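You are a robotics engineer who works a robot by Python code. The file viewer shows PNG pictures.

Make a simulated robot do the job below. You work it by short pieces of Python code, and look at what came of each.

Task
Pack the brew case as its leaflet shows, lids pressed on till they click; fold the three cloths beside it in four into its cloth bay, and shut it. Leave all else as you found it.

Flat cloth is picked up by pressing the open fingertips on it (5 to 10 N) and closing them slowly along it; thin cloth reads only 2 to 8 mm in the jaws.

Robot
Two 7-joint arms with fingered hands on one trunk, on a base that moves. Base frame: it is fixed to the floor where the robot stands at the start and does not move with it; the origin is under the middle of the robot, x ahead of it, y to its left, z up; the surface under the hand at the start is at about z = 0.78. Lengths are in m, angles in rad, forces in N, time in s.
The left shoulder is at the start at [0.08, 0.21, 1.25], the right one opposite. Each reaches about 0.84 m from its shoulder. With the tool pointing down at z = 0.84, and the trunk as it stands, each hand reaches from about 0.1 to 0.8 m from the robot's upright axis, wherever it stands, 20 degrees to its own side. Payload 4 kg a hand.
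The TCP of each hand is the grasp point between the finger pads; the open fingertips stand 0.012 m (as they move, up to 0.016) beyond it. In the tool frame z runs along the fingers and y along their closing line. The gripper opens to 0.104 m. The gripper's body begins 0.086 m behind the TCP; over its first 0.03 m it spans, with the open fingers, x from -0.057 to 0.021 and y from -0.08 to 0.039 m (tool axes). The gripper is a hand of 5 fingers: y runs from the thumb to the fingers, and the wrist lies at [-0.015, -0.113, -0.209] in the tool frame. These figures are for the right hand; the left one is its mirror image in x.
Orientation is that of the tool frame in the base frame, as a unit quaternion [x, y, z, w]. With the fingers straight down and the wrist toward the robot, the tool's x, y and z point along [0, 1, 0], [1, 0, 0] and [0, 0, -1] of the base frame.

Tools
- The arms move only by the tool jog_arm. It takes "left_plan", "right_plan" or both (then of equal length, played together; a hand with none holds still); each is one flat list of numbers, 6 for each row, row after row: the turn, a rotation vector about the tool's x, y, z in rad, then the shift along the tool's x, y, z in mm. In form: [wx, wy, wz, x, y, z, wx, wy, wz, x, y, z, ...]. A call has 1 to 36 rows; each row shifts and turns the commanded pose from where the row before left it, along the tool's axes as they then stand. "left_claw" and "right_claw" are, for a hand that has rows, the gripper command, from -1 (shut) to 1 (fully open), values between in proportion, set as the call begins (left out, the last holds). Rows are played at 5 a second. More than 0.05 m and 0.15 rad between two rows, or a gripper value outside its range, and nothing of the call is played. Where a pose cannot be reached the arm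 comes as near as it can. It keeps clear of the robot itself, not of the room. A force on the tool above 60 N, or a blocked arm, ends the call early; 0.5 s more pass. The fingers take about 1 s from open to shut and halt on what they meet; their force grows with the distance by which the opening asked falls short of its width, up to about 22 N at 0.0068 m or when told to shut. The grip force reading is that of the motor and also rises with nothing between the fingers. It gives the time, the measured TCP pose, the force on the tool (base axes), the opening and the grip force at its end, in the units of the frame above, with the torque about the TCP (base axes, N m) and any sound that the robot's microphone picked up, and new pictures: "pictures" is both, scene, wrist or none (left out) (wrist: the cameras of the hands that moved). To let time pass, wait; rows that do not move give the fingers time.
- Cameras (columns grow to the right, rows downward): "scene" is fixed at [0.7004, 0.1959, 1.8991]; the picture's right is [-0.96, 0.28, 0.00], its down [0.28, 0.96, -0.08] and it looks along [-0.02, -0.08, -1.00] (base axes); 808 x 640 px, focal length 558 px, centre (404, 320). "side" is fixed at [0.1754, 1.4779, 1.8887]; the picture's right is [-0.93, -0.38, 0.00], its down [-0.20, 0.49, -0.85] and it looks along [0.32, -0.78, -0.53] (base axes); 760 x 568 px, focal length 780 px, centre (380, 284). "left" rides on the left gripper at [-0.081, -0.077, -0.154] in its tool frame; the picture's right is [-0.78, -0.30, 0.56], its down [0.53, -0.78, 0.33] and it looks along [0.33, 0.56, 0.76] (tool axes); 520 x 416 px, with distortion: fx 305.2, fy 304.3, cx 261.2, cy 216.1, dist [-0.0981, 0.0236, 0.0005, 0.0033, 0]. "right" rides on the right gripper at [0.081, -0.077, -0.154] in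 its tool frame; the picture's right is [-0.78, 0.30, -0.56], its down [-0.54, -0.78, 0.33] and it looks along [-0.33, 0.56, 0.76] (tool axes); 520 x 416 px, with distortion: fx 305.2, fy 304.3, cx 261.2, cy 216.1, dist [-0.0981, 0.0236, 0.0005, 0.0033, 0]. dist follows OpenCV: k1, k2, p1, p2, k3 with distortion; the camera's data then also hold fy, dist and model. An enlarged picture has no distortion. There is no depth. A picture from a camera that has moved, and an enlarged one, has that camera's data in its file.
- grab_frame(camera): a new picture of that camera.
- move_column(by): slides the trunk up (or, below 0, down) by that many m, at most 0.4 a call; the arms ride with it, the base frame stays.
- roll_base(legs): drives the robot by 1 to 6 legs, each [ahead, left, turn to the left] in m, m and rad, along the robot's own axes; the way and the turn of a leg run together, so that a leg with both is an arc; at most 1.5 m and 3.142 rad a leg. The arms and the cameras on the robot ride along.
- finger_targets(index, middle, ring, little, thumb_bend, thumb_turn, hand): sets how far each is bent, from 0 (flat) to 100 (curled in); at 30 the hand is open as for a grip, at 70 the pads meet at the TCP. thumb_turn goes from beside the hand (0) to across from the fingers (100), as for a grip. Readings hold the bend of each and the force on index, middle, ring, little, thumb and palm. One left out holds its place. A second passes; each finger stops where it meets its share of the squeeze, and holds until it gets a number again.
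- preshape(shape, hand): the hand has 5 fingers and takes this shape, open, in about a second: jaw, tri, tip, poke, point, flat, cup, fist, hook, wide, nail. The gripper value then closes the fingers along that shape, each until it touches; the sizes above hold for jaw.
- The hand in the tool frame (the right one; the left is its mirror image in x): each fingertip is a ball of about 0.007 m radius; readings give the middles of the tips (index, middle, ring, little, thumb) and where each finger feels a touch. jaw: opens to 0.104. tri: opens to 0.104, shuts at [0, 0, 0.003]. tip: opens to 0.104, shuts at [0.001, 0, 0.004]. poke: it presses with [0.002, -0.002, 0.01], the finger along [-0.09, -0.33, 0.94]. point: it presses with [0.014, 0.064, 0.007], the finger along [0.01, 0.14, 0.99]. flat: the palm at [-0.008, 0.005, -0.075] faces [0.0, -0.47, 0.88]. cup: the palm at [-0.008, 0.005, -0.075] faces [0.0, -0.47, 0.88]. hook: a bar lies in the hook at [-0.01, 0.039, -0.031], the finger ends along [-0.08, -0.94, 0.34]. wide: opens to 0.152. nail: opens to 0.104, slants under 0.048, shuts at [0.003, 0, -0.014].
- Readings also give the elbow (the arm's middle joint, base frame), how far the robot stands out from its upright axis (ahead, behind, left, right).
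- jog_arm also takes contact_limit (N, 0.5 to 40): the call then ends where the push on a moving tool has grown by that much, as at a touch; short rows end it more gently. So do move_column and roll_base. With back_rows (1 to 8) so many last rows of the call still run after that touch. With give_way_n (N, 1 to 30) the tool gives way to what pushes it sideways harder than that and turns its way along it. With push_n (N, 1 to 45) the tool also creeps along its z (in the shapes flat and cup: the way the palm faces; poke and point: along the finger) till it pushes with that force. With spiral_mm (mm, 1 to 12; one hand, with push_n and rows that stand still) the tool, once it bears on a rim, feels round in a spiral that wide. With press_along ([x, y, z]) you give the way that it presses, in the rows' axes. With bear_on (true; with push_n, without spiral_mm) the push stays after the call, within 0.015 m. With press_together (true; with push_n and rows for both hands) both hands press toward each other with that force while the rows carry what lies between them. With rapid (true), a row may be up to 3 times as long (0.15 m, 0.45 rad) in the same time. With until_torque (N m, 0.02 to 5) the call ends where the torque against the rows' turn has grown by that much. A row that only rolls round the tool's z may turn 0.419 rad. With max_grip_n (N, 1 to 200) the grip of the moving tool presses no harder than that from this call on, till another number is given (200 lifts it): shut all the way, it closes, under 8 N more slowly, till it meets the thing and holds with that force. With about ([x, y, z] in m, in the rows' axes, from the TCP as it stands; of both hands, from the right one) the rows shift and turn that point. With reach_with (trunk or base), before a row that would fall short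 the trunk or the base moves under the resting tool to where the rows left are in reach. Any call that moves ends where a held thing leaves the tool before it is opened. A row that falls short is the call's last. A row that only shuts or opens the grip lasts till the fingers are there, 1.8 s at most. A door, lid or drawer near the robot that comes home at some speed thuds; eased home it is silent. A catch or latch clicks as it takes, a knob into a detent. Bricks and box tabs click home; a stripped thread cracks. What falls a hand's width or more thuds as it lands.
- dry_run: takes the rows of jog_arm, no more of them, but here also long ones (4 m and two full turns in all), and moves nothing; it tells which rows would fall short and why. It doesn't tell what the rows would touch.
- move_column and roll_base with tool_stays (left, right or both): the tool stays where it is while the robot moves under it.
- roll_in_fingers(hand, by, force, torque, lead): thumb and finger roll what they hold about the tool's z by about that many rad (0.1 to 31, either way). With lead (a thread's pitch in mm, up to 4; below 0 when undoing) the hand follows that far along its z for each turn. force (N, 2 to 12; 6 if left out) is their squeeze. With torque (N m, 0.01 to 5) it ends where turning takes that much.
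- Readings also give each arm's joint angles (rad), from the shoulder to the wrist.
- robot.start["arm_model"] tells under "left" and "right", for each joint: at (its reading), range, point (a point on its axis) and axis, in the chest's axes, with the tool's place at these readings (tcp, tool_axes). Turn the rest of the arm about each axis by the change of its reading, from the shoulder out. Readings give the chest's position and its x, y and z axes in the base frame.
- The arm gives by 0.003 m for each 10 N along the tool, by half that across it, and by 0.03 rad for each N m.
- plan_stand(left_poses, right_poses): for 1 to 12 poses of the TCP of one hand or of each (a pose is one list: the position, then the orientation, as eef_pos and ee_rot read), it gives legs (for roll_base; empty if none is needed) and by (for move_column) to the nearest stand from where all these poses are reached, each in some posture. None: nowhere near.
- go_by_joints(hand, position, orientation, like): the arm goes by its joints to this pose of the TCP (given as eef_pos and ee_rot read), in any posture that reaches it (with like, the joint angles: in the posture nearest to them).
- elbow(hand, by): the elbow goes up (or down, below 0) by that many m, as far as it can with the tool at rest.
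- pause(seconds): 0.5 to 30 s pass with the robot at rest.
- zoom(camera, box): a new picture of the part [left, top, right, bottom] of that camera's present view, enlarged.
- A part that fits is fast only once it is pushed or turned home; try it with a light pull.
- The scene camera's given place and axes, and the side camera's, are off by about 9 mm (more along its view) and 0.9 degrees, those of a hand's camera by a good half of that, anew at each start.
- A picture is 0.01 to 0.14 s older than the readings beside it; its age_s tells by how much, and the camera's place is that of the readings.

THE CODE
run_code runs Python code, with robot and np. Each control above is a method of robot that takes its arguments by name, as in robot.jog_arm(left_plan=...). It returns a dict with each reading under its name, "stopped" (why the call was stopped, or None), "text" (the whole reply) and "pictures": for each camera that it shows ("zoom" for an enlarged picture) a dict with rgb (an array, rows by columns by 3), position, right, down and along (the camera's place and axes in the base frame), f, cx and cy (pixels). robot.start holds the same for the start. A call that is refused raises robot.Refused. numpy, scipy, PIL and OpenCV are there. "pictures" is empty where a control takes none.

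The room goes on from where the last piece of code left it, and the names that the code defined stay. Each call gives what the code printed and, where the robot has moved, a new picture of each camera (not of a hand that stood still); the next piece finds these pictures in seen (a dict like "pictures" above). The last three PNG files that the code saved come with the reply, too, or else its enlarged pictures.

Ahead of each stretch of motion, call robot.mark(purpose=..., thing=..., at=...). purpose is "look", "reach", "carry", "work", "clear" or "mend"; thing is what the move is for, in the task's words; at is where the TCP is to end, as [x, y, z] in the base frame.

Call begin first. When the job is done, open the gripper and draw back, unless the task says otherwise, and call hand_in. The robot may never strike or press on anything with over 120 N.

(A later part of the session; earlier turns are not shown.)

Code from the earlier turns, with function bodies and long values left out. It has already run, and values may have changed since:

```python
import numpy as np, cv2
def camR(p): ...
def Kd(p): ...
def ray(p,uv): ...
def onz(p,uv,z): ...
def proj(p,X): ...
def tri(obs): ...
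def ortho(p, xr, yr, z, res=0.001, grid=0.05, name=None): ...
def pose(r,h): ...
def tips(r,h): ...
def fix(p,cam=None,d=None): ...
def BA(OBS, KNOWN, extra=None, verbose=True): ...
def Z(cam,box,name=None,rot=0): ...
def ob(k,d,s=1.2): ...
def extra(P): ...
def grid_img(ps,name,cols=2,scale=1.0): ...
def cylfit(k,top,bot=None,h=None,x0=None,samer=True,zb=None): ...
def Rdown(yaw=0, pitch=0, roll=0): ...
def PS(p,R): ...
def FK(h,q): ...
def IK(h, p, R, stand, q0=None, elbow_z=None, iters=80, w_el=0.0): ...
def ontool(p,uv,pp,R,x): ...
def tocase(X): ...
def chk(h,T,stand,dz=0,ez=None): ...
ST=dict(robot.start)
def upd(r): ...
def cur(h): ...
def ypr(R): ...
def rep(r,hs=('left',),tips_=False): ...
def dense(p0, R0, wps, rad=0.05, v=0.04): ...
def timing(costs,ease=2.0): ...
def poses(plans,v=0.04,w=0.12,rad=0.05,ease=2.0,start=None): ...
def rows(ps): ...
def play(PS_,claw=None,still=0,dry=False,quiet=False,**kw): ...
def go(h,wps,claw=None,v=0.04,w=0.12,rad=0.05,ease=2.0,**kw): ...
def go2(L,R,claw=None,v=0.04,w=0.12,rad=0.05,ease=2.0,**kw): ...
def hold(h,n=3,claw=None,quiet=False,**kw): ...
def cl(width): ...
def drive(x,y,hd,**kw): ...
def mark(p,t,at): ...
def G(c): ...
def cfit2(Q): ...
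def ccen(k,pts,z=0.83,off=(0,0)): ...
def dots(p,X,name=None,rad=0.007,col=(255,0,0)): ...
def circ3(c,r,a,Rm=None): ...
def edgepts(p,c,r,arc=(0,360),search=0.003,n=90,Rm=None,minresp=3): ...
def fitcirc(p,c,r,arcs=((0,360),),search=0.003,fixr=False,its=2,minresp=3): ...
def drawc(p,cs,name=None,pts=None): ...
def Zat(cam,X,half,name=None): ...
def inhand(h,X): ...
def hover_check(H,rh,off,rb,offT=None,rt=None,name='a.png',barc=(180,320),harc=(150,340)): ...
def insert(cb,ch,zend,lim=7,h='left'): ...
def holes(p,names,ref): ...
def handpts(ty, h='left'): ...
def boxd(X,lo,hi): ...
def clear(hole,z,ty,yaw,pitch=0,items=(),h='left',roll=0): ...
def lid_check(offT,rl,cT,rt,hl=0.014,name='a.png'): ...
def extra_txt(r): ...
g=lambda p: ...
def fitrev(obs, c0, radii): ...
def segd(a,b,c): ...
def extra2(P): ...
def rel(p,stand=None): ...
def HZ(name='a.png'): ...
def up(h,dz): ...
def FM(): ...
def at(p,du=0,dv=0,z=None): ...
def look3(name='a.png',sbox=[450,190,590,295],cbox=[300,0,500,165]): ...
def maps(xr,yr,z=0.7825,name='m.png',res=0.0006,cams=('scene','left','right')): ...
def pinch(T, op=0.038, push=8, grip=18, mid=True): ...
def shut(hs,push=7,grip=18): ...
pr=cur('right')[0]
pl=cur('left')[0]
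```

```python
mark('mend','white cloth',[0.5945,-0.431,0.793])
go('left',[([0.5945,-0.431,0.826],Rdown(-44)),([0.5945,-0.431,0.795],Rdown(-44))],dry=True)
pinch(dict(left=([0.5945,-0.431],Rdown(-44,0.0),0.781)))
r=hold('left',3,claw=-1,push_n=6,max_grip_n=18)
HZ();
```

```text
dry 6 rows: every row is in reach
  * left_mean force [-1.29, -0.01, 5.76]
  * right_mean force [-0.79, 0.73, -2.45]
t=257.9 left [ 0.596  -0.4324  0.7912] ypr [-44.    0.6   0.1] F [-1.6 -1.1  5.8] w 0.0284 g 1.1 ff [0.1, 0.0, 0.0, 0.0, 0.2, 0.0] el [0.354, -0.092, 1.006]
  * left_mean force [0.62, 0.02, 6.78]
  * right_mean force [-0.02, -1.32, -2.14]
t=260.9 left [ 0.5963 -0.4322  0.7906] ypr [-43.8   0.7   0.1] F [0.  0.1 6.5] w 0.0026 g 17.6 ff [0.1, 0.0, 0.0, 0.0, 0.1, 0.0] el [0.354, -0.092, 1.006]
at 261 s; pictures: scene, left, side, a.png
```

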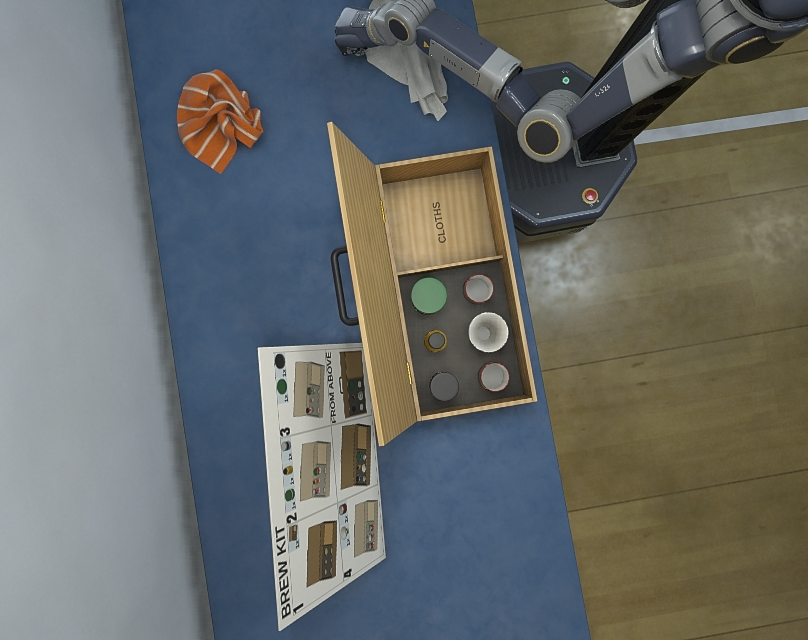

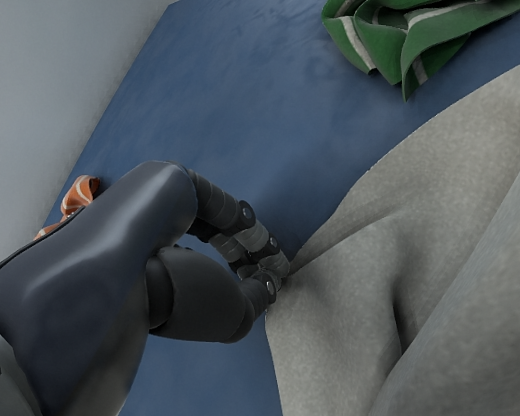

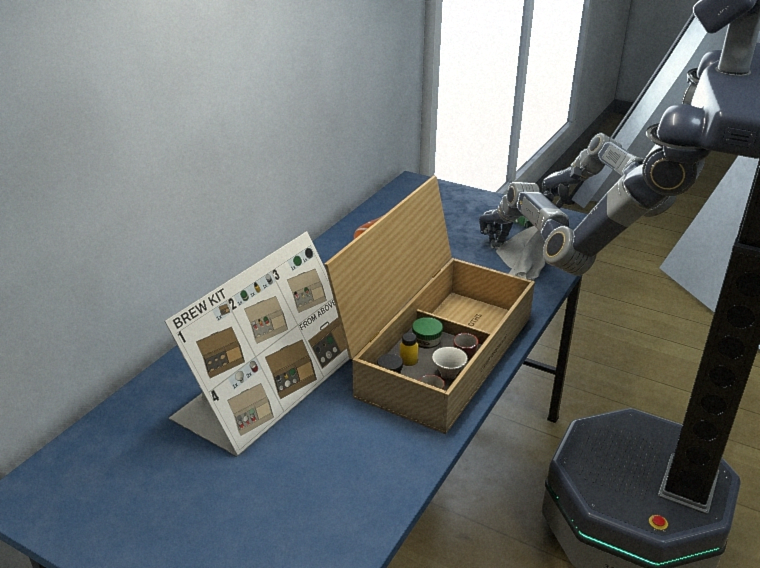

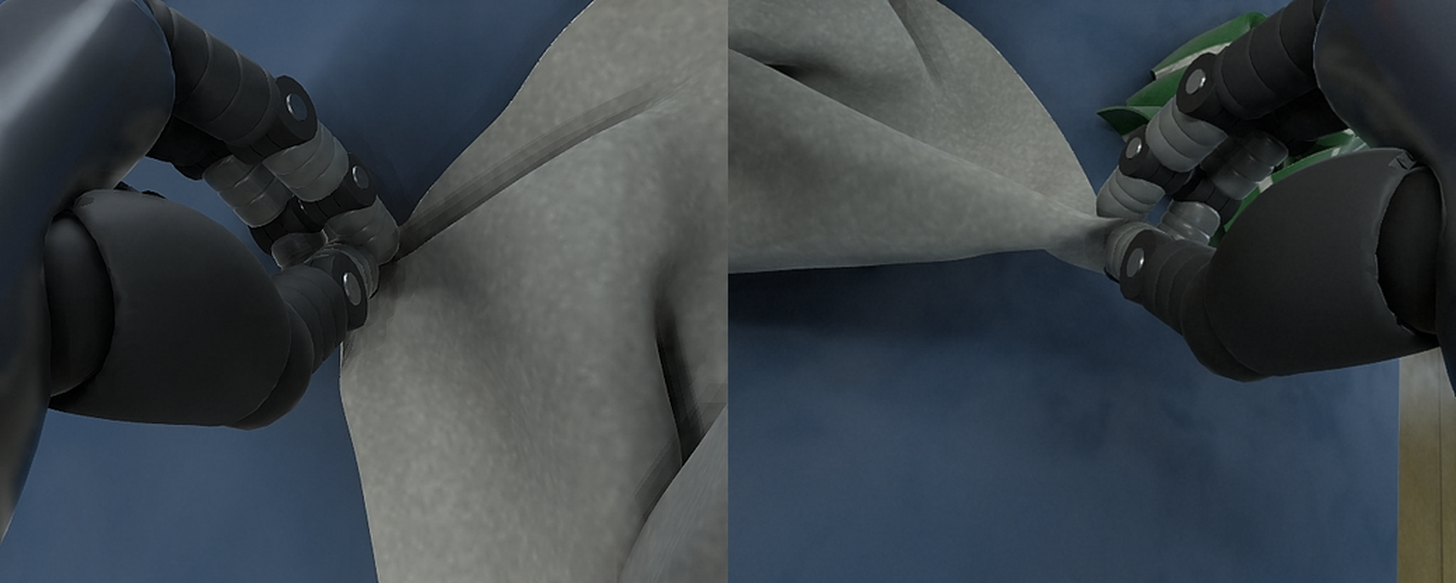

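```python
def handbody(h,p,R):
    s=1 if h=='left' else -1
    S=[(-.083*s,-.083,-.162,.027),(-.045*s,-.08,-.17,.012),(0.015*s,-.113,-.209,.06),(.015*s,-.07,-.155,.045),(.015*s,-.03,-.115,.04),(.017*s,.005,-.088,.04),(.005*s,.03,-.04,.022),(0,-.03,-.045,.018),(0,0,-.005,.018),(.035*s,.012,-.045,.02)]
    S=np.array(S); return p+R.apply(S[:,:3]),S[:,3]
def gap(PS_):
    m=9
    for (a,Ra),(b,Rb) in zip(PS_['left'],PS_['right']):
        A,ra=handbody('left',a,Ra); B,rb=handbody('right',b,Rb)
        m=min(m,(np.linalg.norm(A[:,None]-B[None],axis=2)-ra[:,None]-rb[None]).min())
    d=[np.linalg.norm(a[0]-b[0]) for a,b in zip(PS_['left'],PS_['right'])]
    print('hand gap %.3f, tcp distance %.3f..%.3f'%(m,min(d),max(d)))
Lw=[([0.60,-0.385,0.87],Rdown(-38)),([0.60,-0.268,1.085],Rdown(-14,12))]
Rw=[([0.485,-0.53,0.92],Rdown(-12)),([0.574,-0.481,1.085],Rdown(-5,12))]
PS_=poses(dict(left=Lw,right=Rw),v=0.03); gap(PS_); play(PS_,dry=True)
```

```text
hand gap 0.008, tcp distance 0.181..0.215
dry 14 rows: every row is in reach
at 261 s; pictures: scene, side
```

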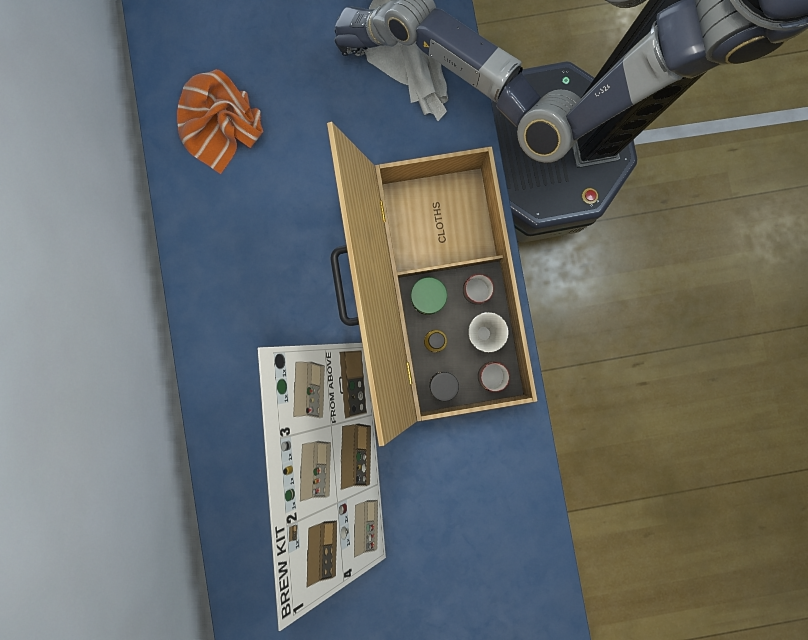

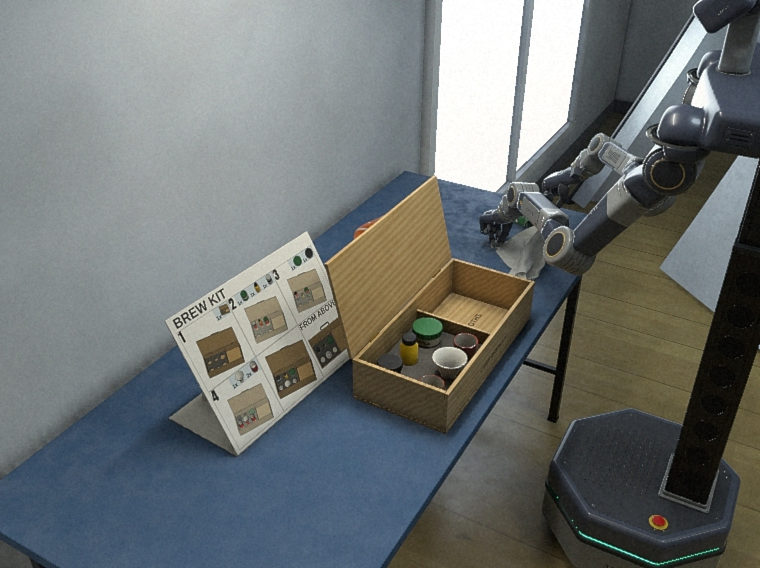

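```python
Lw=[([0.60,-0.375,0.87],Rdown(-42)),([0.60,-0.268,1.085],Rdown(-20,12))]
Rw=[([0.485,-0.53,0.92],Rdown(-8)),([0.574,-0.481,1.085],Rdown(0,12))]
PS_=poses(dict(left=Lw,right=Rw),v=0.03); gap(PS_); r=play(PS_,still=3)
look3(sbox=[420,130,620,290]);
```

```text
hand gap 0.031, tcp distance 0.181..0.215
  * left_mean force [-1.29, -0.04, -1.83]
  * right_mean force [-0.75, 1.0, -3.24]
t=264.4 left [ 0.6016 -0.2677  1.0821] ypr [-20.2  11.6   0. ] F [-2.2 -0.4 -1.9] w 0.0024 g 17.2 ff [0.1, 0.1, 0.1, 0.0, 0.0, 0.0] el [0.379, -0.028, 1.033]
t=264.4 right [ 0.5746 -0.4817  1.0849] ypr [-0.5 12.   0.1] F [-0.5  1.4 -3.8] w 0.0024 g 18.1 ff [0.0, 0.0, 0.1, 0.0, 0.0, 0.0] el [0.271, -0.244, 1.19]
   off target left [ 1.6  0.3 -2.9]
at 264 s; pictures: scene, right, left, side, a.png
```

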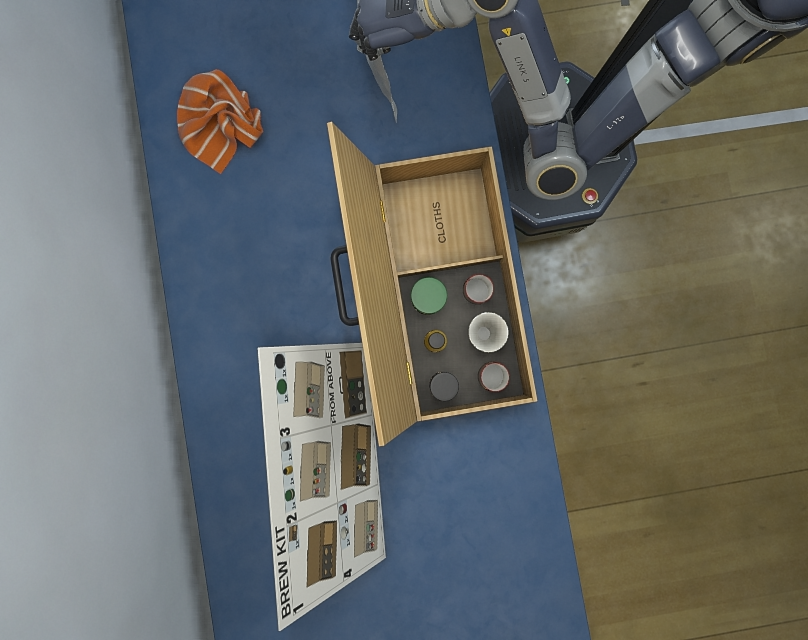

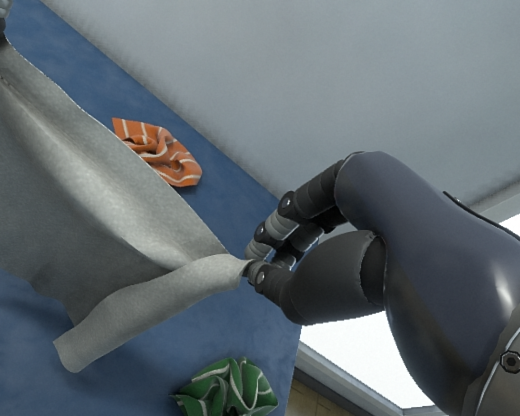

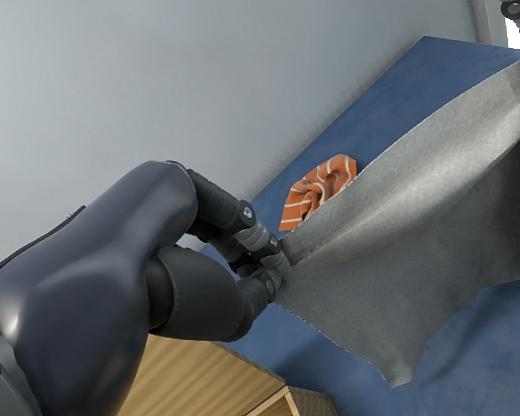

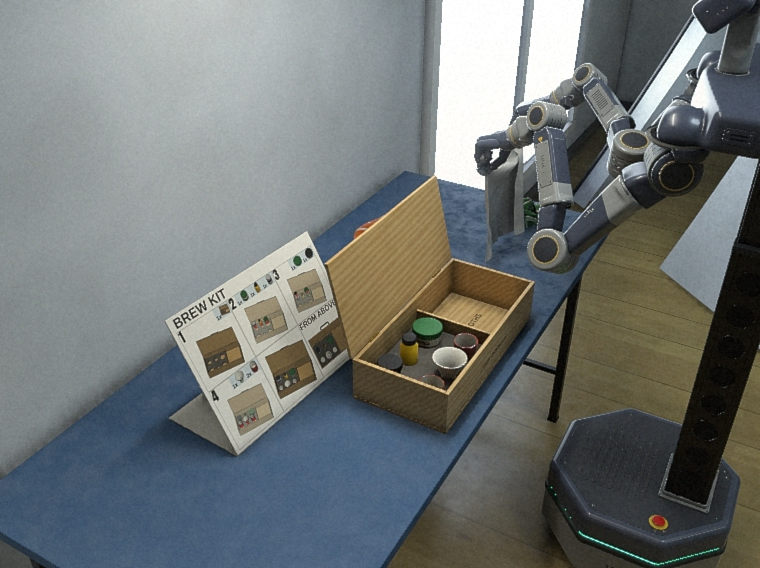

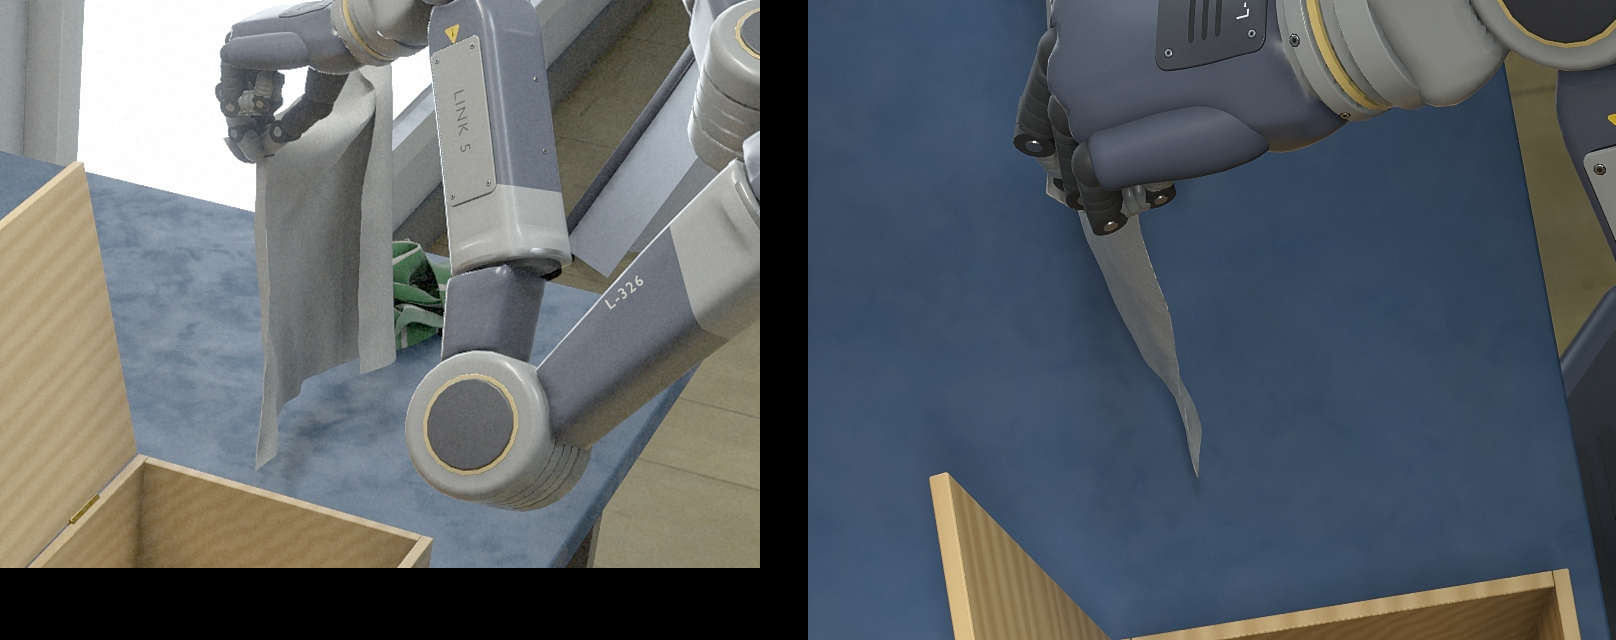

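```python
Lw=[([0.605,-0.262,1.075],Rdown(-20,12))]
Rw=[([0.577,-0.488,1.075],Rdown(70,15))]
PS_=poses(dict(left=Lw,right=Rw),v=0.03); gap(PS_); play(PS_,dry=True); r=play(PS_,still=3); print(ST['right_joint angles'])
look3(sbox=[420,130,620,290]);
```

```text
hand gap 0.038, tcp distance 0.216..0.228
dry 13 rows: every row is in reach
  * left_mean force [-1.9, -1.25, -0.5]
  * right_mean force [-0.61, 1.99, -1.12]
t=269.3 left [ 0.6044 -0.2624  1.0744] ypr [-19.9  11.8  -0.2] F [-2.1 -2.  -0.6] w 0.0024 g 18.4 ff [0.1, 0.0, 0.0, 0.1, 0.1, 0.0] el [0.372, -0.022, 1.028]
t=269.3 right [ 0.5768 -0.4879  1.0754] ypr [70.4 15.2 -0.1] F [-1.1  2.1 -1. ] w 0.0024 g 18.3 ff [0.0, 0.0, 0.0, 0.0, 0.0, 0.0] el [0.402, -0.379, 1.29]
[-0.475, 1.7, 1.719, 1.435, -0.991, -2.018, -2.157]
at 269 s; pictures: scene, right, left, side, a.png
```

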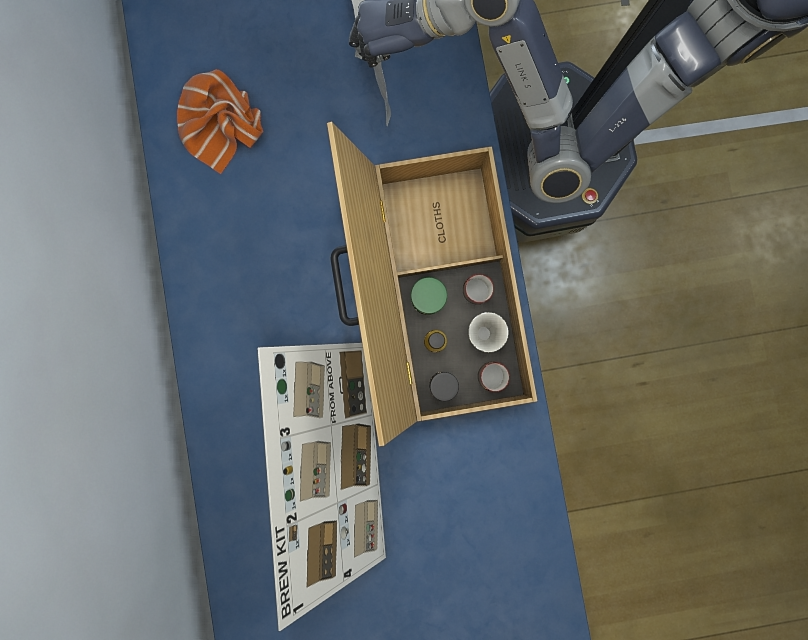

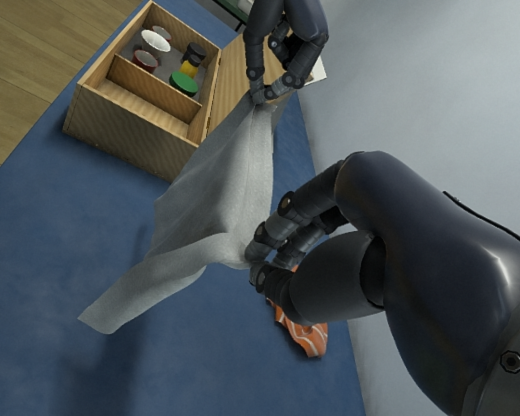

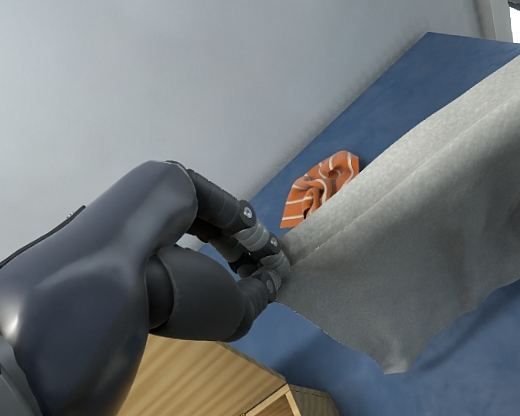

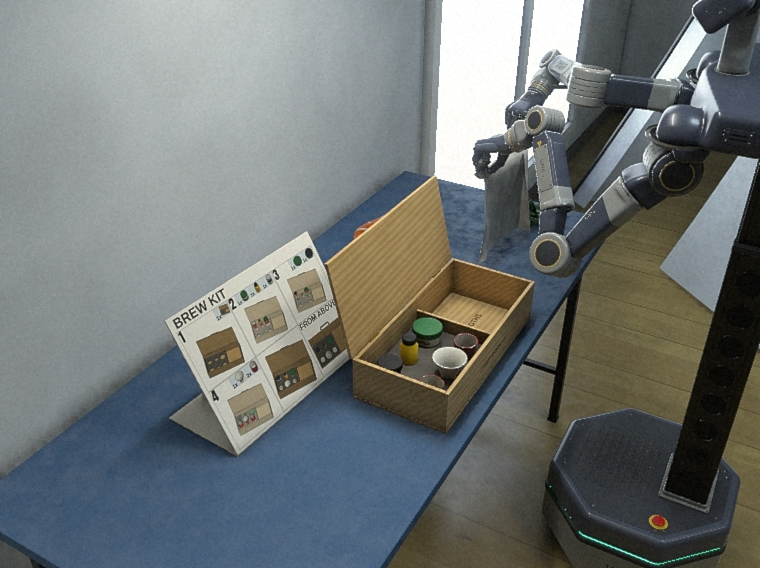

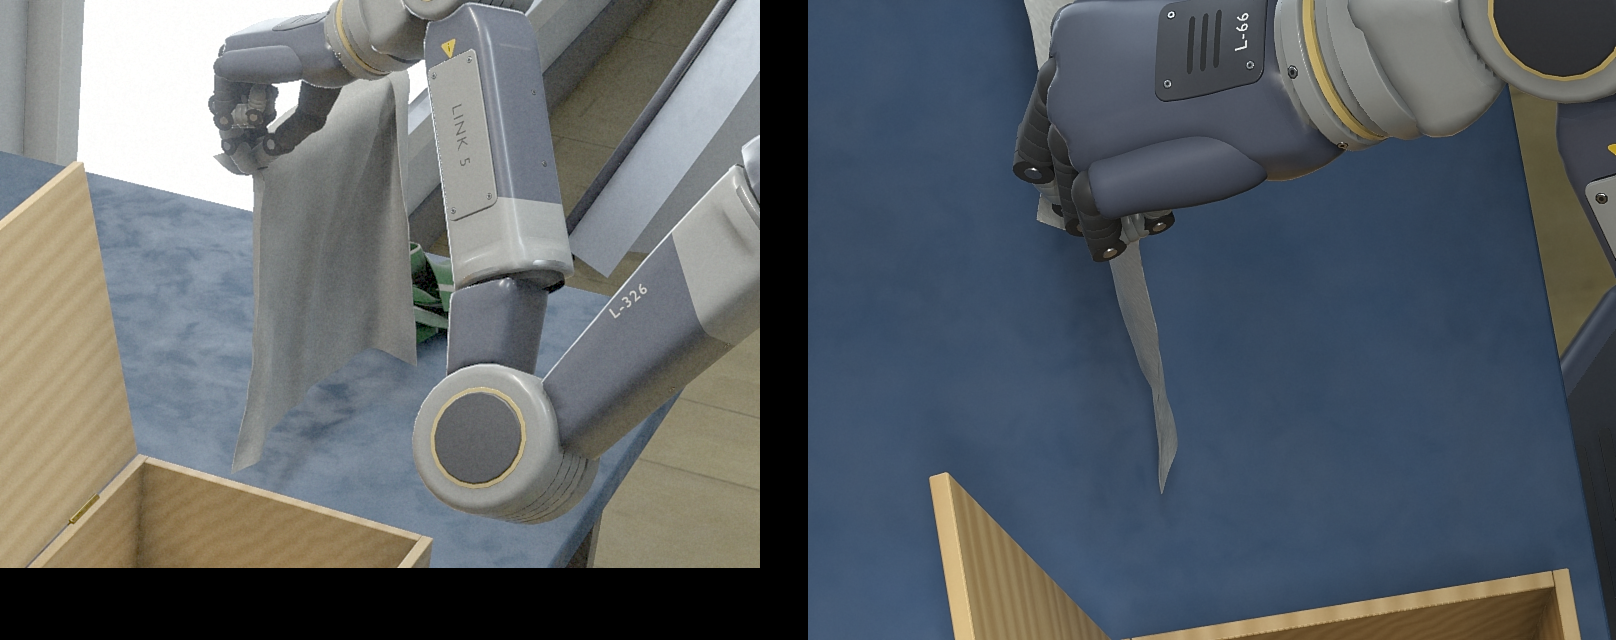

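```python
sd=Z('side',[420,130,620,290]); pR_=fix(G('right')); pL_=fix(G('left')); scz=fix(Z('scene',[300,0,500,165]))
print('R corner',tri([(pR_,(78,320)),(fix(sd),(417,364))]))
print('L corner',tri([(scz,(1161-808,493)),(fix(sd),(232,471))]),tri([(pL_,(385,374)),(fix(sd),(232,471))]))
print('R bend',onz(pR_,np.array([(108,334),(152,250),(155,201.)]),0.815))
Z('right',[50,80,300,350],'a.png')
```

```text
R corner (array([ 0.5127, -0.4524,  0.8372]), [0.2049758180903013, 0.26228579144090114])
L corner (array([ 0.6002, -0.2373,  0.8375]), [1.5683083304241419, 1.056252175055579]) (array([ 0.5995, -0.2392,  0.8366]), [0.43861524943675906, 0.5890422826293802])
R bend [[ 0.5515 -0.4579  0.815 ]
 [ 0.5974 -0.3307  0.815 ]
 [ 0.595  -0.2374  0.815 ]]
at 270 s; pictures: a.png
```

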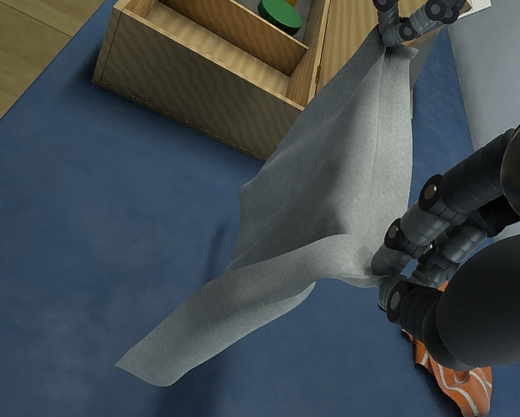

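```python
st=(*ST['robot x, y, heading'],1.25)
for p_,yaw,pt in [([0.60,-0.49,1.02],110,20),([0.60,-0.49,1.02],100,30),([0.47,-0.475,0.92],100,15),([0.60,-0.49,0.80],90,10),([0.60,-0.49,0.80],60,10)]:
    s=IK('right',p_,Rdown(yaw,pt),st,ST['right_joint angles']); print(p_,yaw,pt,'err %.3f %.2f'%(s['err'],s['rerr']),s['q'].round(2),s['el'].round(2))
    for ez in [0.98,1.12]:
        s=IK('right',p_,Rdown(yaw,pt),st,[0.8,0.9,1.0,1.4,-0.5,-1.3,-2.0],elbow_z=ez); print('    nat','err %.3f %.2f'%(s['err'],s['rerr']),s['q'].round(2),s['el'].round(2))
go('right',[([0.60,-0.49,1.035],Rdown(105,28))],dry=True);
```

```text
[0.6, -0.49, 1.02] 110 20 err 0.000 0.00 [-0.03  1.63  2.38  0.52 -1.64 -1.99 -2.33] [ 0.43 -0.52  1.28]
    nat err 0.000 0.00 [-0.03  1.63  2.38  0.52 -1.64 -1.99 -2.33] [ 0.43 -0.52  1.28]
    nat err 0.000 0.00 [-0.03  1.63  2.38  0.52 -1.64 -1.99 -2.33] [ 0.43 -0.52  1.28]
[0.6, -0.49, 1.02] 100 30 err 0.000 0.00 [ 0.02  1.6   2.43  0.6  -1.49 -1.99 -2.29] [ 0.43 -0.53  1.28]
    nat err 0.000 0.00 [ 0.02  1.6   2.43  0.6  -1.49 -1.99 -2.29] [ 0.43 -0.53  1.28]
    nat err 0.000 0.00 [ 0.02  1.6   2.43  0.6  -1.49 -1.99 -2.29] [ 0.43 -0.53  1.28]
[0.47, -0.475, 0.92] 100 15 err 0.000 0.00 [-0.45  1.48  2.06  1.4  -1.3  -1.95 -2.84] [ 0.41 -0.39  1.23]
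    nat err 0.000 0.00 [-0.47  1.45  2.01  1.4  -1.25 -1.99 -2.83] [ 0.4  -0.39  1.22]
    nat err 0.000 0.00 [-0.47  1.45  2.01  1.4  -1.25 -1.99 -2.83] [ 0.4  -0.39  1.22]
[0.6, -0.49, 0.8] 90 10 err 0.000 0.00 [-0.14  1.14  1.85  0.53 -0.92 -1.58 -2.31] [ 0.4  -0.48  1.13]
    nat err 0.000 0.00 [ 0.15  0.82  0.01  0.53  0.77 -1.61 -1.91] [ 0.33 -0.56  1.03]
    nat err 0.000 0.00 [-0.14  1.11  1.73  0.53 -0.79 -1.61 -2.29] [ 0.4  -0.48  1.12]
[0.6, -0.49, 0.8] 60 10 err 0.000 0.00 [-0.37  1.19  2.04  1.03 -0.69 -1.42 -2.23] [ 0.4  -0.42  1.15]
    nat err 0.000 0.00 [-0.12  0.54  0.52  1.03  0.56 -1.47 -1.55] [ 0.27 -0.5   0.98]
    nat err 0.000 0.00 [-0.42  1.1   1.88  1.03 -0.52 -1.48 -2.15] [ 0.38 -0.41  1.12]
dry 8 rows: every row is in reach
at 270 s; pictures: scene, side
```

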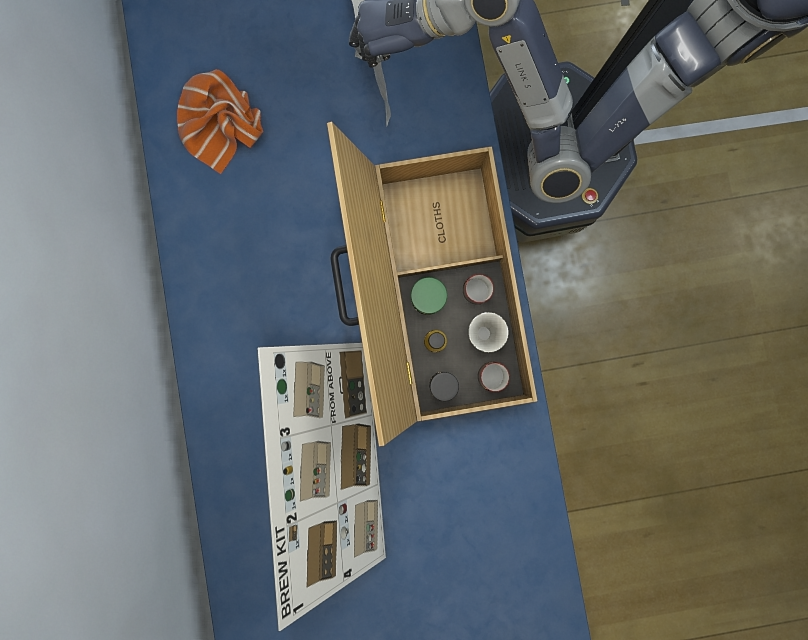

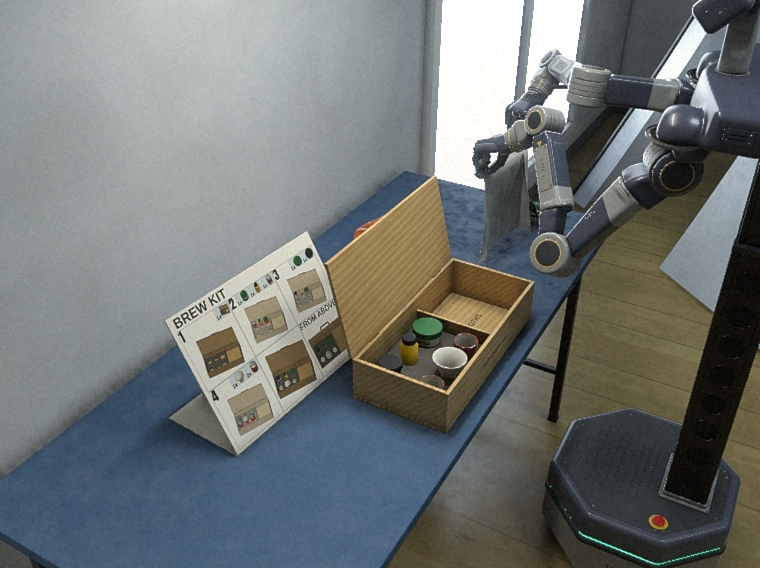

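```python
Lw=[([0.622,-0.282,1.035],Rdown(-20,8))]
Rw=[([0.594,-0.508,1.03],Rdown(108,16))]
PS_=poses(dict(left=Lw,right=Rw),v=0.03); gap(PS_); rr=play(PS_,dry=True)
if 'every row' in rr['text']:
    r=play(PS_,still=3); print(ST['right_joint angles'])
    look3(sbox=[420,130,620,290]);
```

```text
hand gap 0.166, tcp distance 0.227..0.228
dry 8 rows: every row is in reach
  * left_mean force [-3.4, -1.72, -0.06]
  * right_mean force [0.55, 1.94, 0.38]
t=271.9 left [ 0.6225 -0.2831  1.0343] ypr [-20.    8.4  -0.2] F [-2.9 -1.4 -0.1] w 0.0024 g 18.1 ff [0.0, 0.0, 0.0, 0.1, 0.1, 0.1] el [0.37, -0.032, 1.025]
t=271.9 right [ 0.5945 -0.5085  1.0299] ypr [107.9  15.8  -0. ] F [0.7 1.6 0.4] w 0.0 g 17.9 ff [0.0, 0.1, 0.0, 0.1, 0.0, 0.0] el [0.428, -0.489, 1.297]
[-0.105, 1.689, 2.189, 0.703, -1.557, -2.012, -2.424]
at 272 s; pictures: scene, right, left, side, a.png
```

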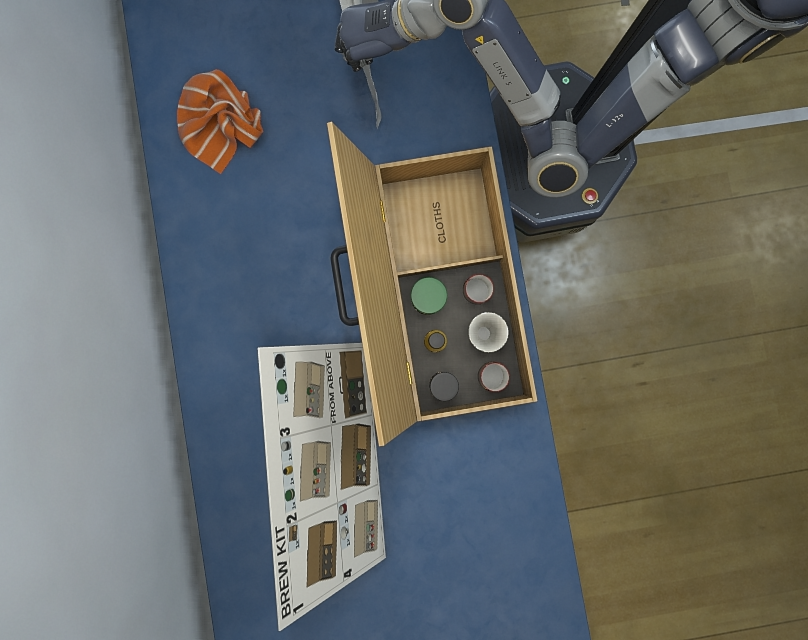

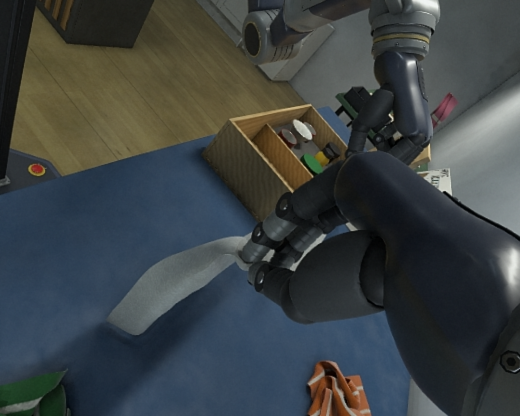

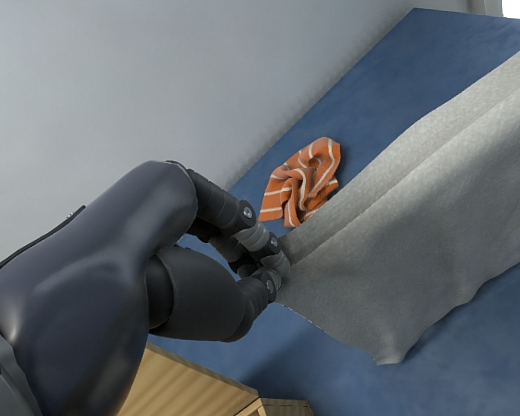

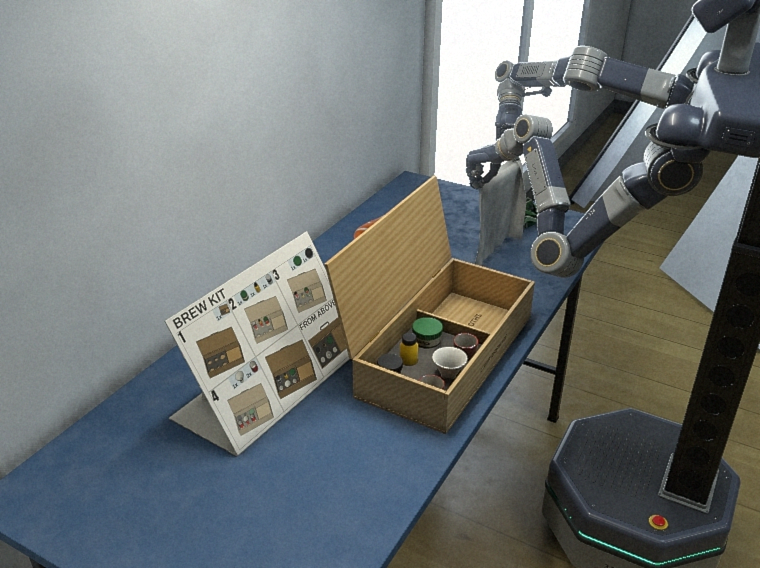

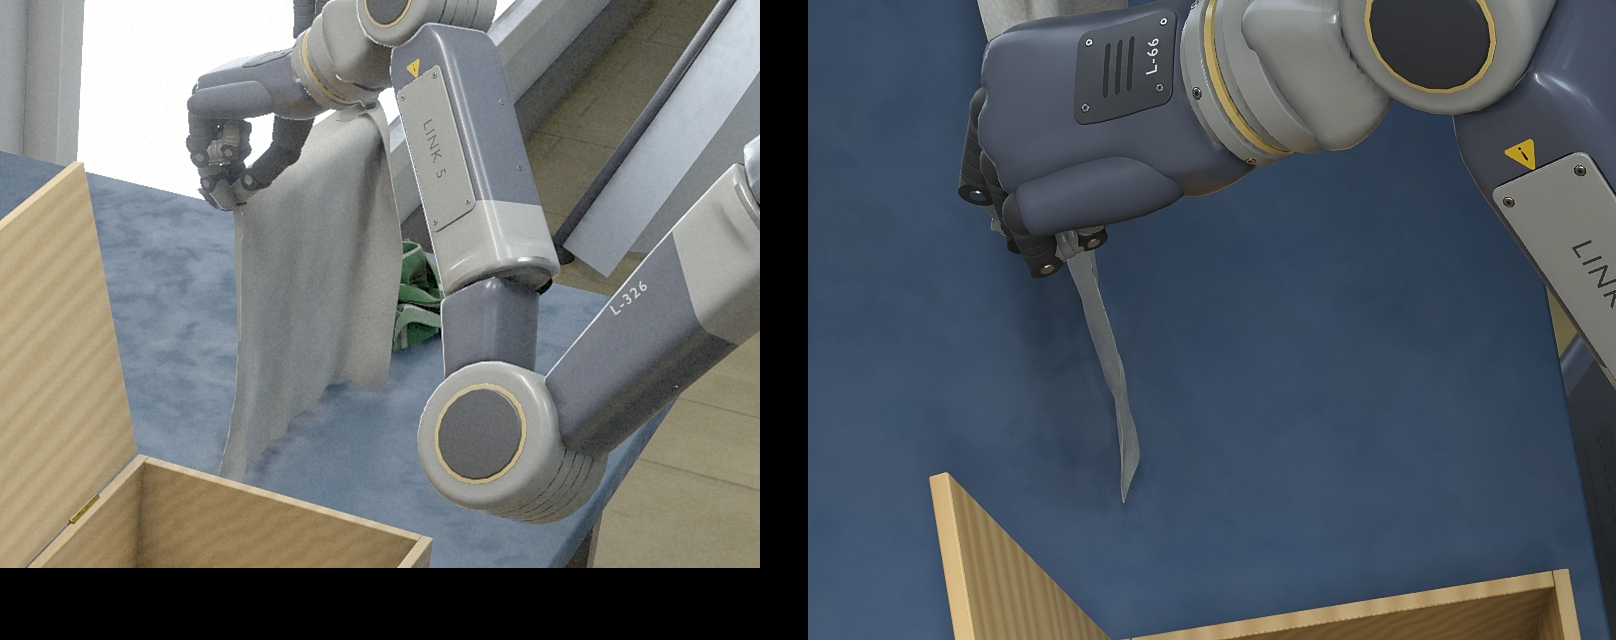

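```python
mark('work','white cloth',[0.45,-0.46,0.89])
pl=cur('left')[0]; pr=cur('right')[0]
Lw=[(at(pl,-.035,.016,1.012),Rdown(-20,8)),(at(pl,-.155,.03,0.895),Rdown(-15,0))]
Rw=[(at(pr,-.035,.016,1.008),Rdown(106,16)),(at(pr,-.155,.03,0.895),Rdown(85,10))]
PS_=poses(dict(left=Lw,right=Rw),v=0.018,rad=0.02); gap(PS_); rr=play(PS_,dry=True)
if 'every row' in rr['text']:
    r=play(PS_,still=2); print(ST['right_joint angles'])
    look3(); maps((0.38,0.68),(-0.56,-0.18))
```

```text
hand gap 0.146, tcp distance 0.227..0.227
dry 14 rows: every row is in reach
  * left_mean force [-0.85, 0.15, -0.34]
  * right_mean force [0.49, 2.5, 0.11]
t=275.4 left [ 0.4713 -0.2327  0.8967] ypr [-15.1  -0.4   0.3] F [-0.9 -0.8  0.9] w 0.0024 g 18.2 ff [0.0, 0.1, 0.0, 0.1, 0.1, 0.0] el [0.119, -0.105, 0.955]
t=275.4 right [ 0.4428 -0.459   0.8958] ypr [84.8 10.2  0.2] F [0.7 2.7 0. ] w 0.0 g 18.5 ff [0.0, 0.0, 0.1, 0.0, 0.1, 0.0] el [0.404, -0.378, 1.272]
   off target left [-1.1  1.6  1.7]
   off target right [-1.6  0.7  0.8]
[-0.492, 1.602, 2.258, 1.688, -1.264, -1.676, -2.875]
at 275 s; pictures: scene, right, left, side, a.png, m.png
```

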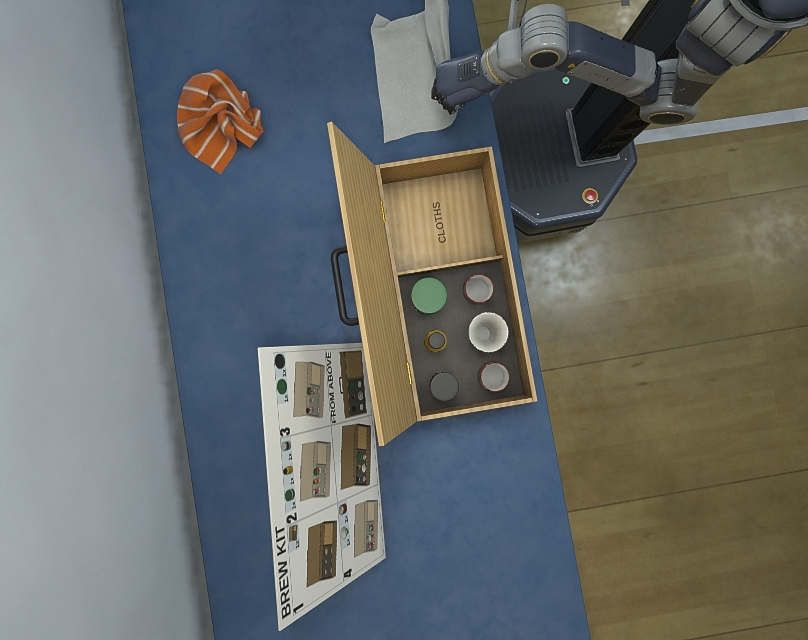

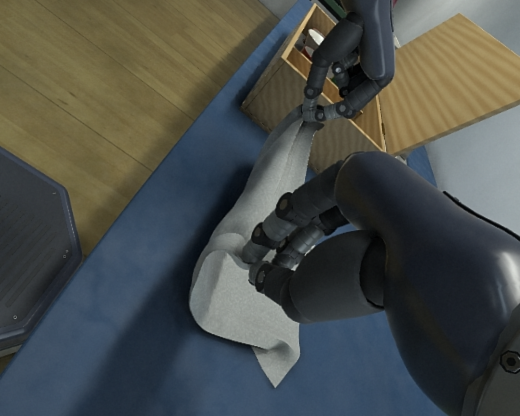

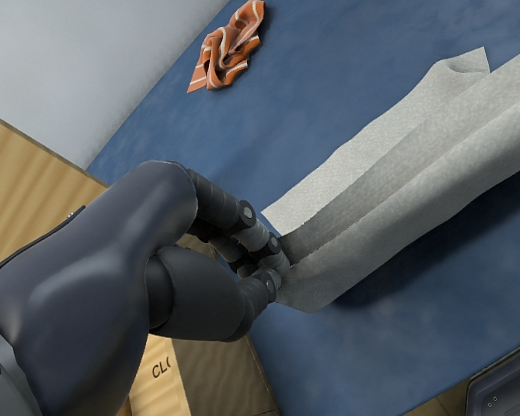

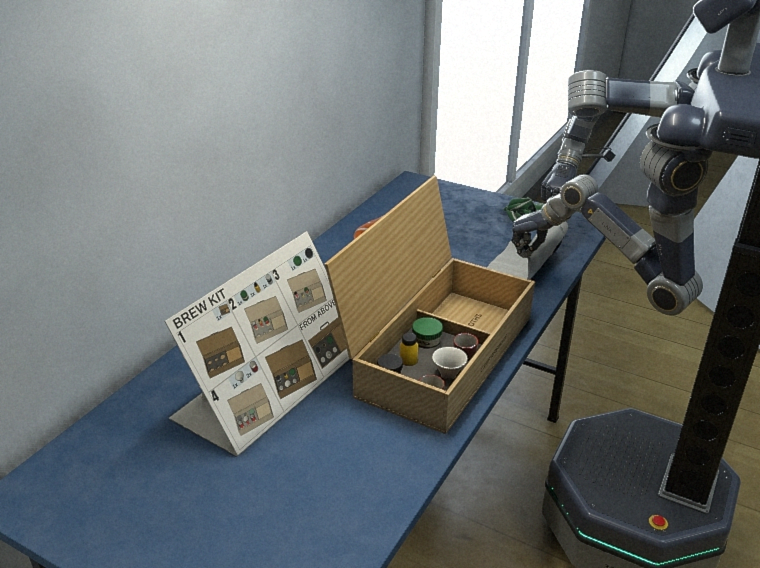

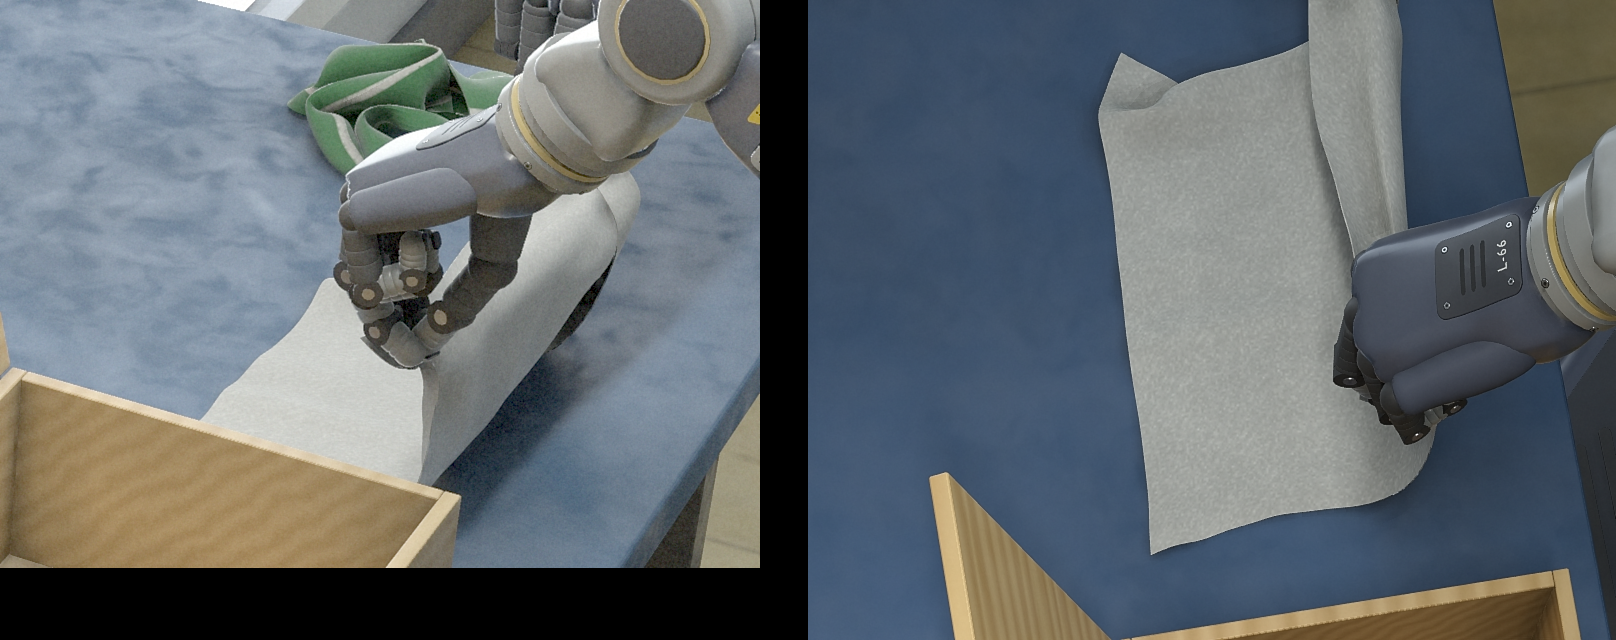

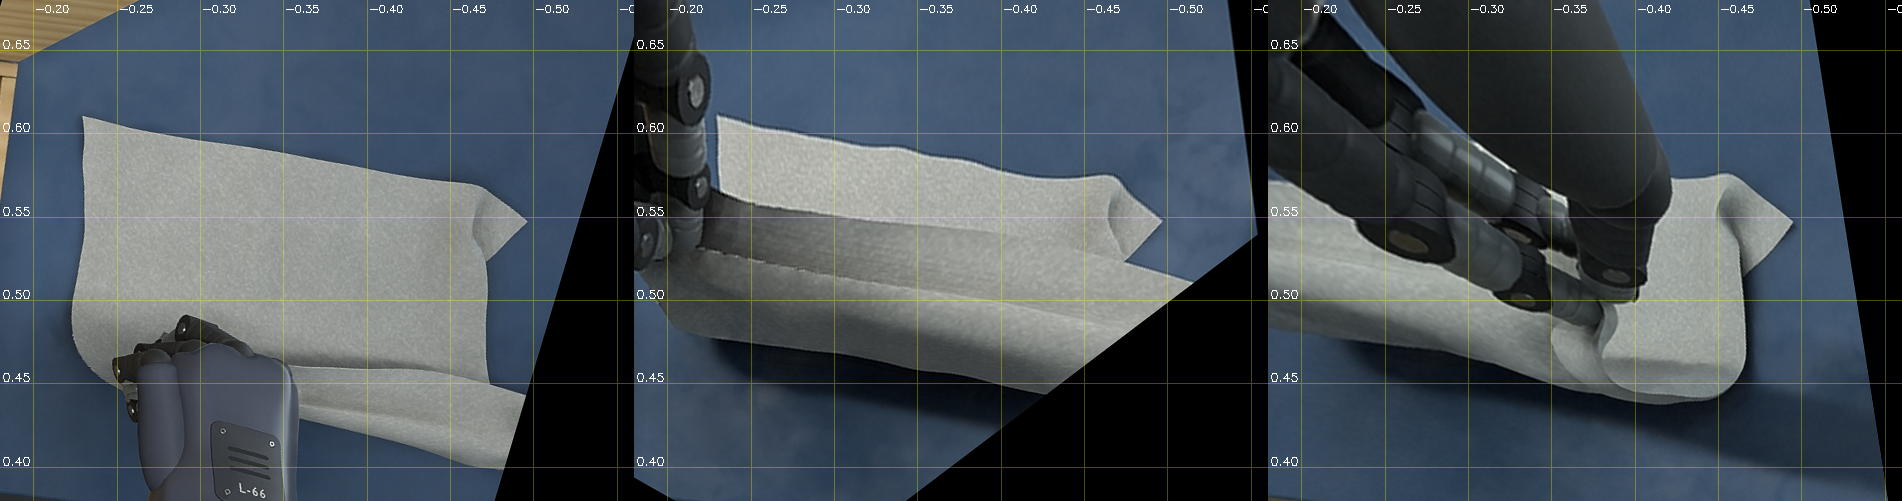

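```python
mark('mend','white cloth',[0.72,-0.50,0.80])
pl=cur('left')[0]; pr=cur('right')[0]
Lw=[(at(pl,.01,-.01,0.97),Rdown(-18,8)),(at(pl,.03,-.02,1.04),Rdown(-18,10))]
Rw=[(at(pr,.01,-.01,0.97),Rdown(88,14)),(at(pr,.03,-.02,1.04),Rdown(97,18))]
PS_=poses(dict(left=Lw,right=Rw),v=0.025,rad=0.02); rr=play(PS_,dry=True)
if 'every row' in rr['text']:
    r=play(PS_,still=3); print(ST['right_joint angles'])
    look3(sbox=[440,140,620,290]);
```

```text
dry 8 rows: every row is in reach
  * left_mean force [-3.1, -1.27, -0.77]
  * right_mean force [-0.92, 2.98, -1.31]
t=277.8 left [ 0.4986 -0.2563  1.0403] ypr [-17.8   9.9   0.2] F [-2.9 -0.8 -0.7] w 0.0024 g 17.8 ff [0.0, 0.0, 0.0, 0.0, 0.1, 0.1] el [0.307, -0.028, 0.985]
t=277.8 right [ 0.4702 -0.4824  1.0401] ypr [97.2 17.7 -0.1] F [-1.3  4.  -1.7] w 0.0 g 17.7 ff [0.1, 0.1, 0.2, 0.1, 0.0, 0.0] el [0.398, -0.412, 1.355]
[-0.38, 1.894, 2.107, 1.543, -1.635, -1.979, -2.798]
at 278 s; pictures: scene, right, left, side, a.png
```

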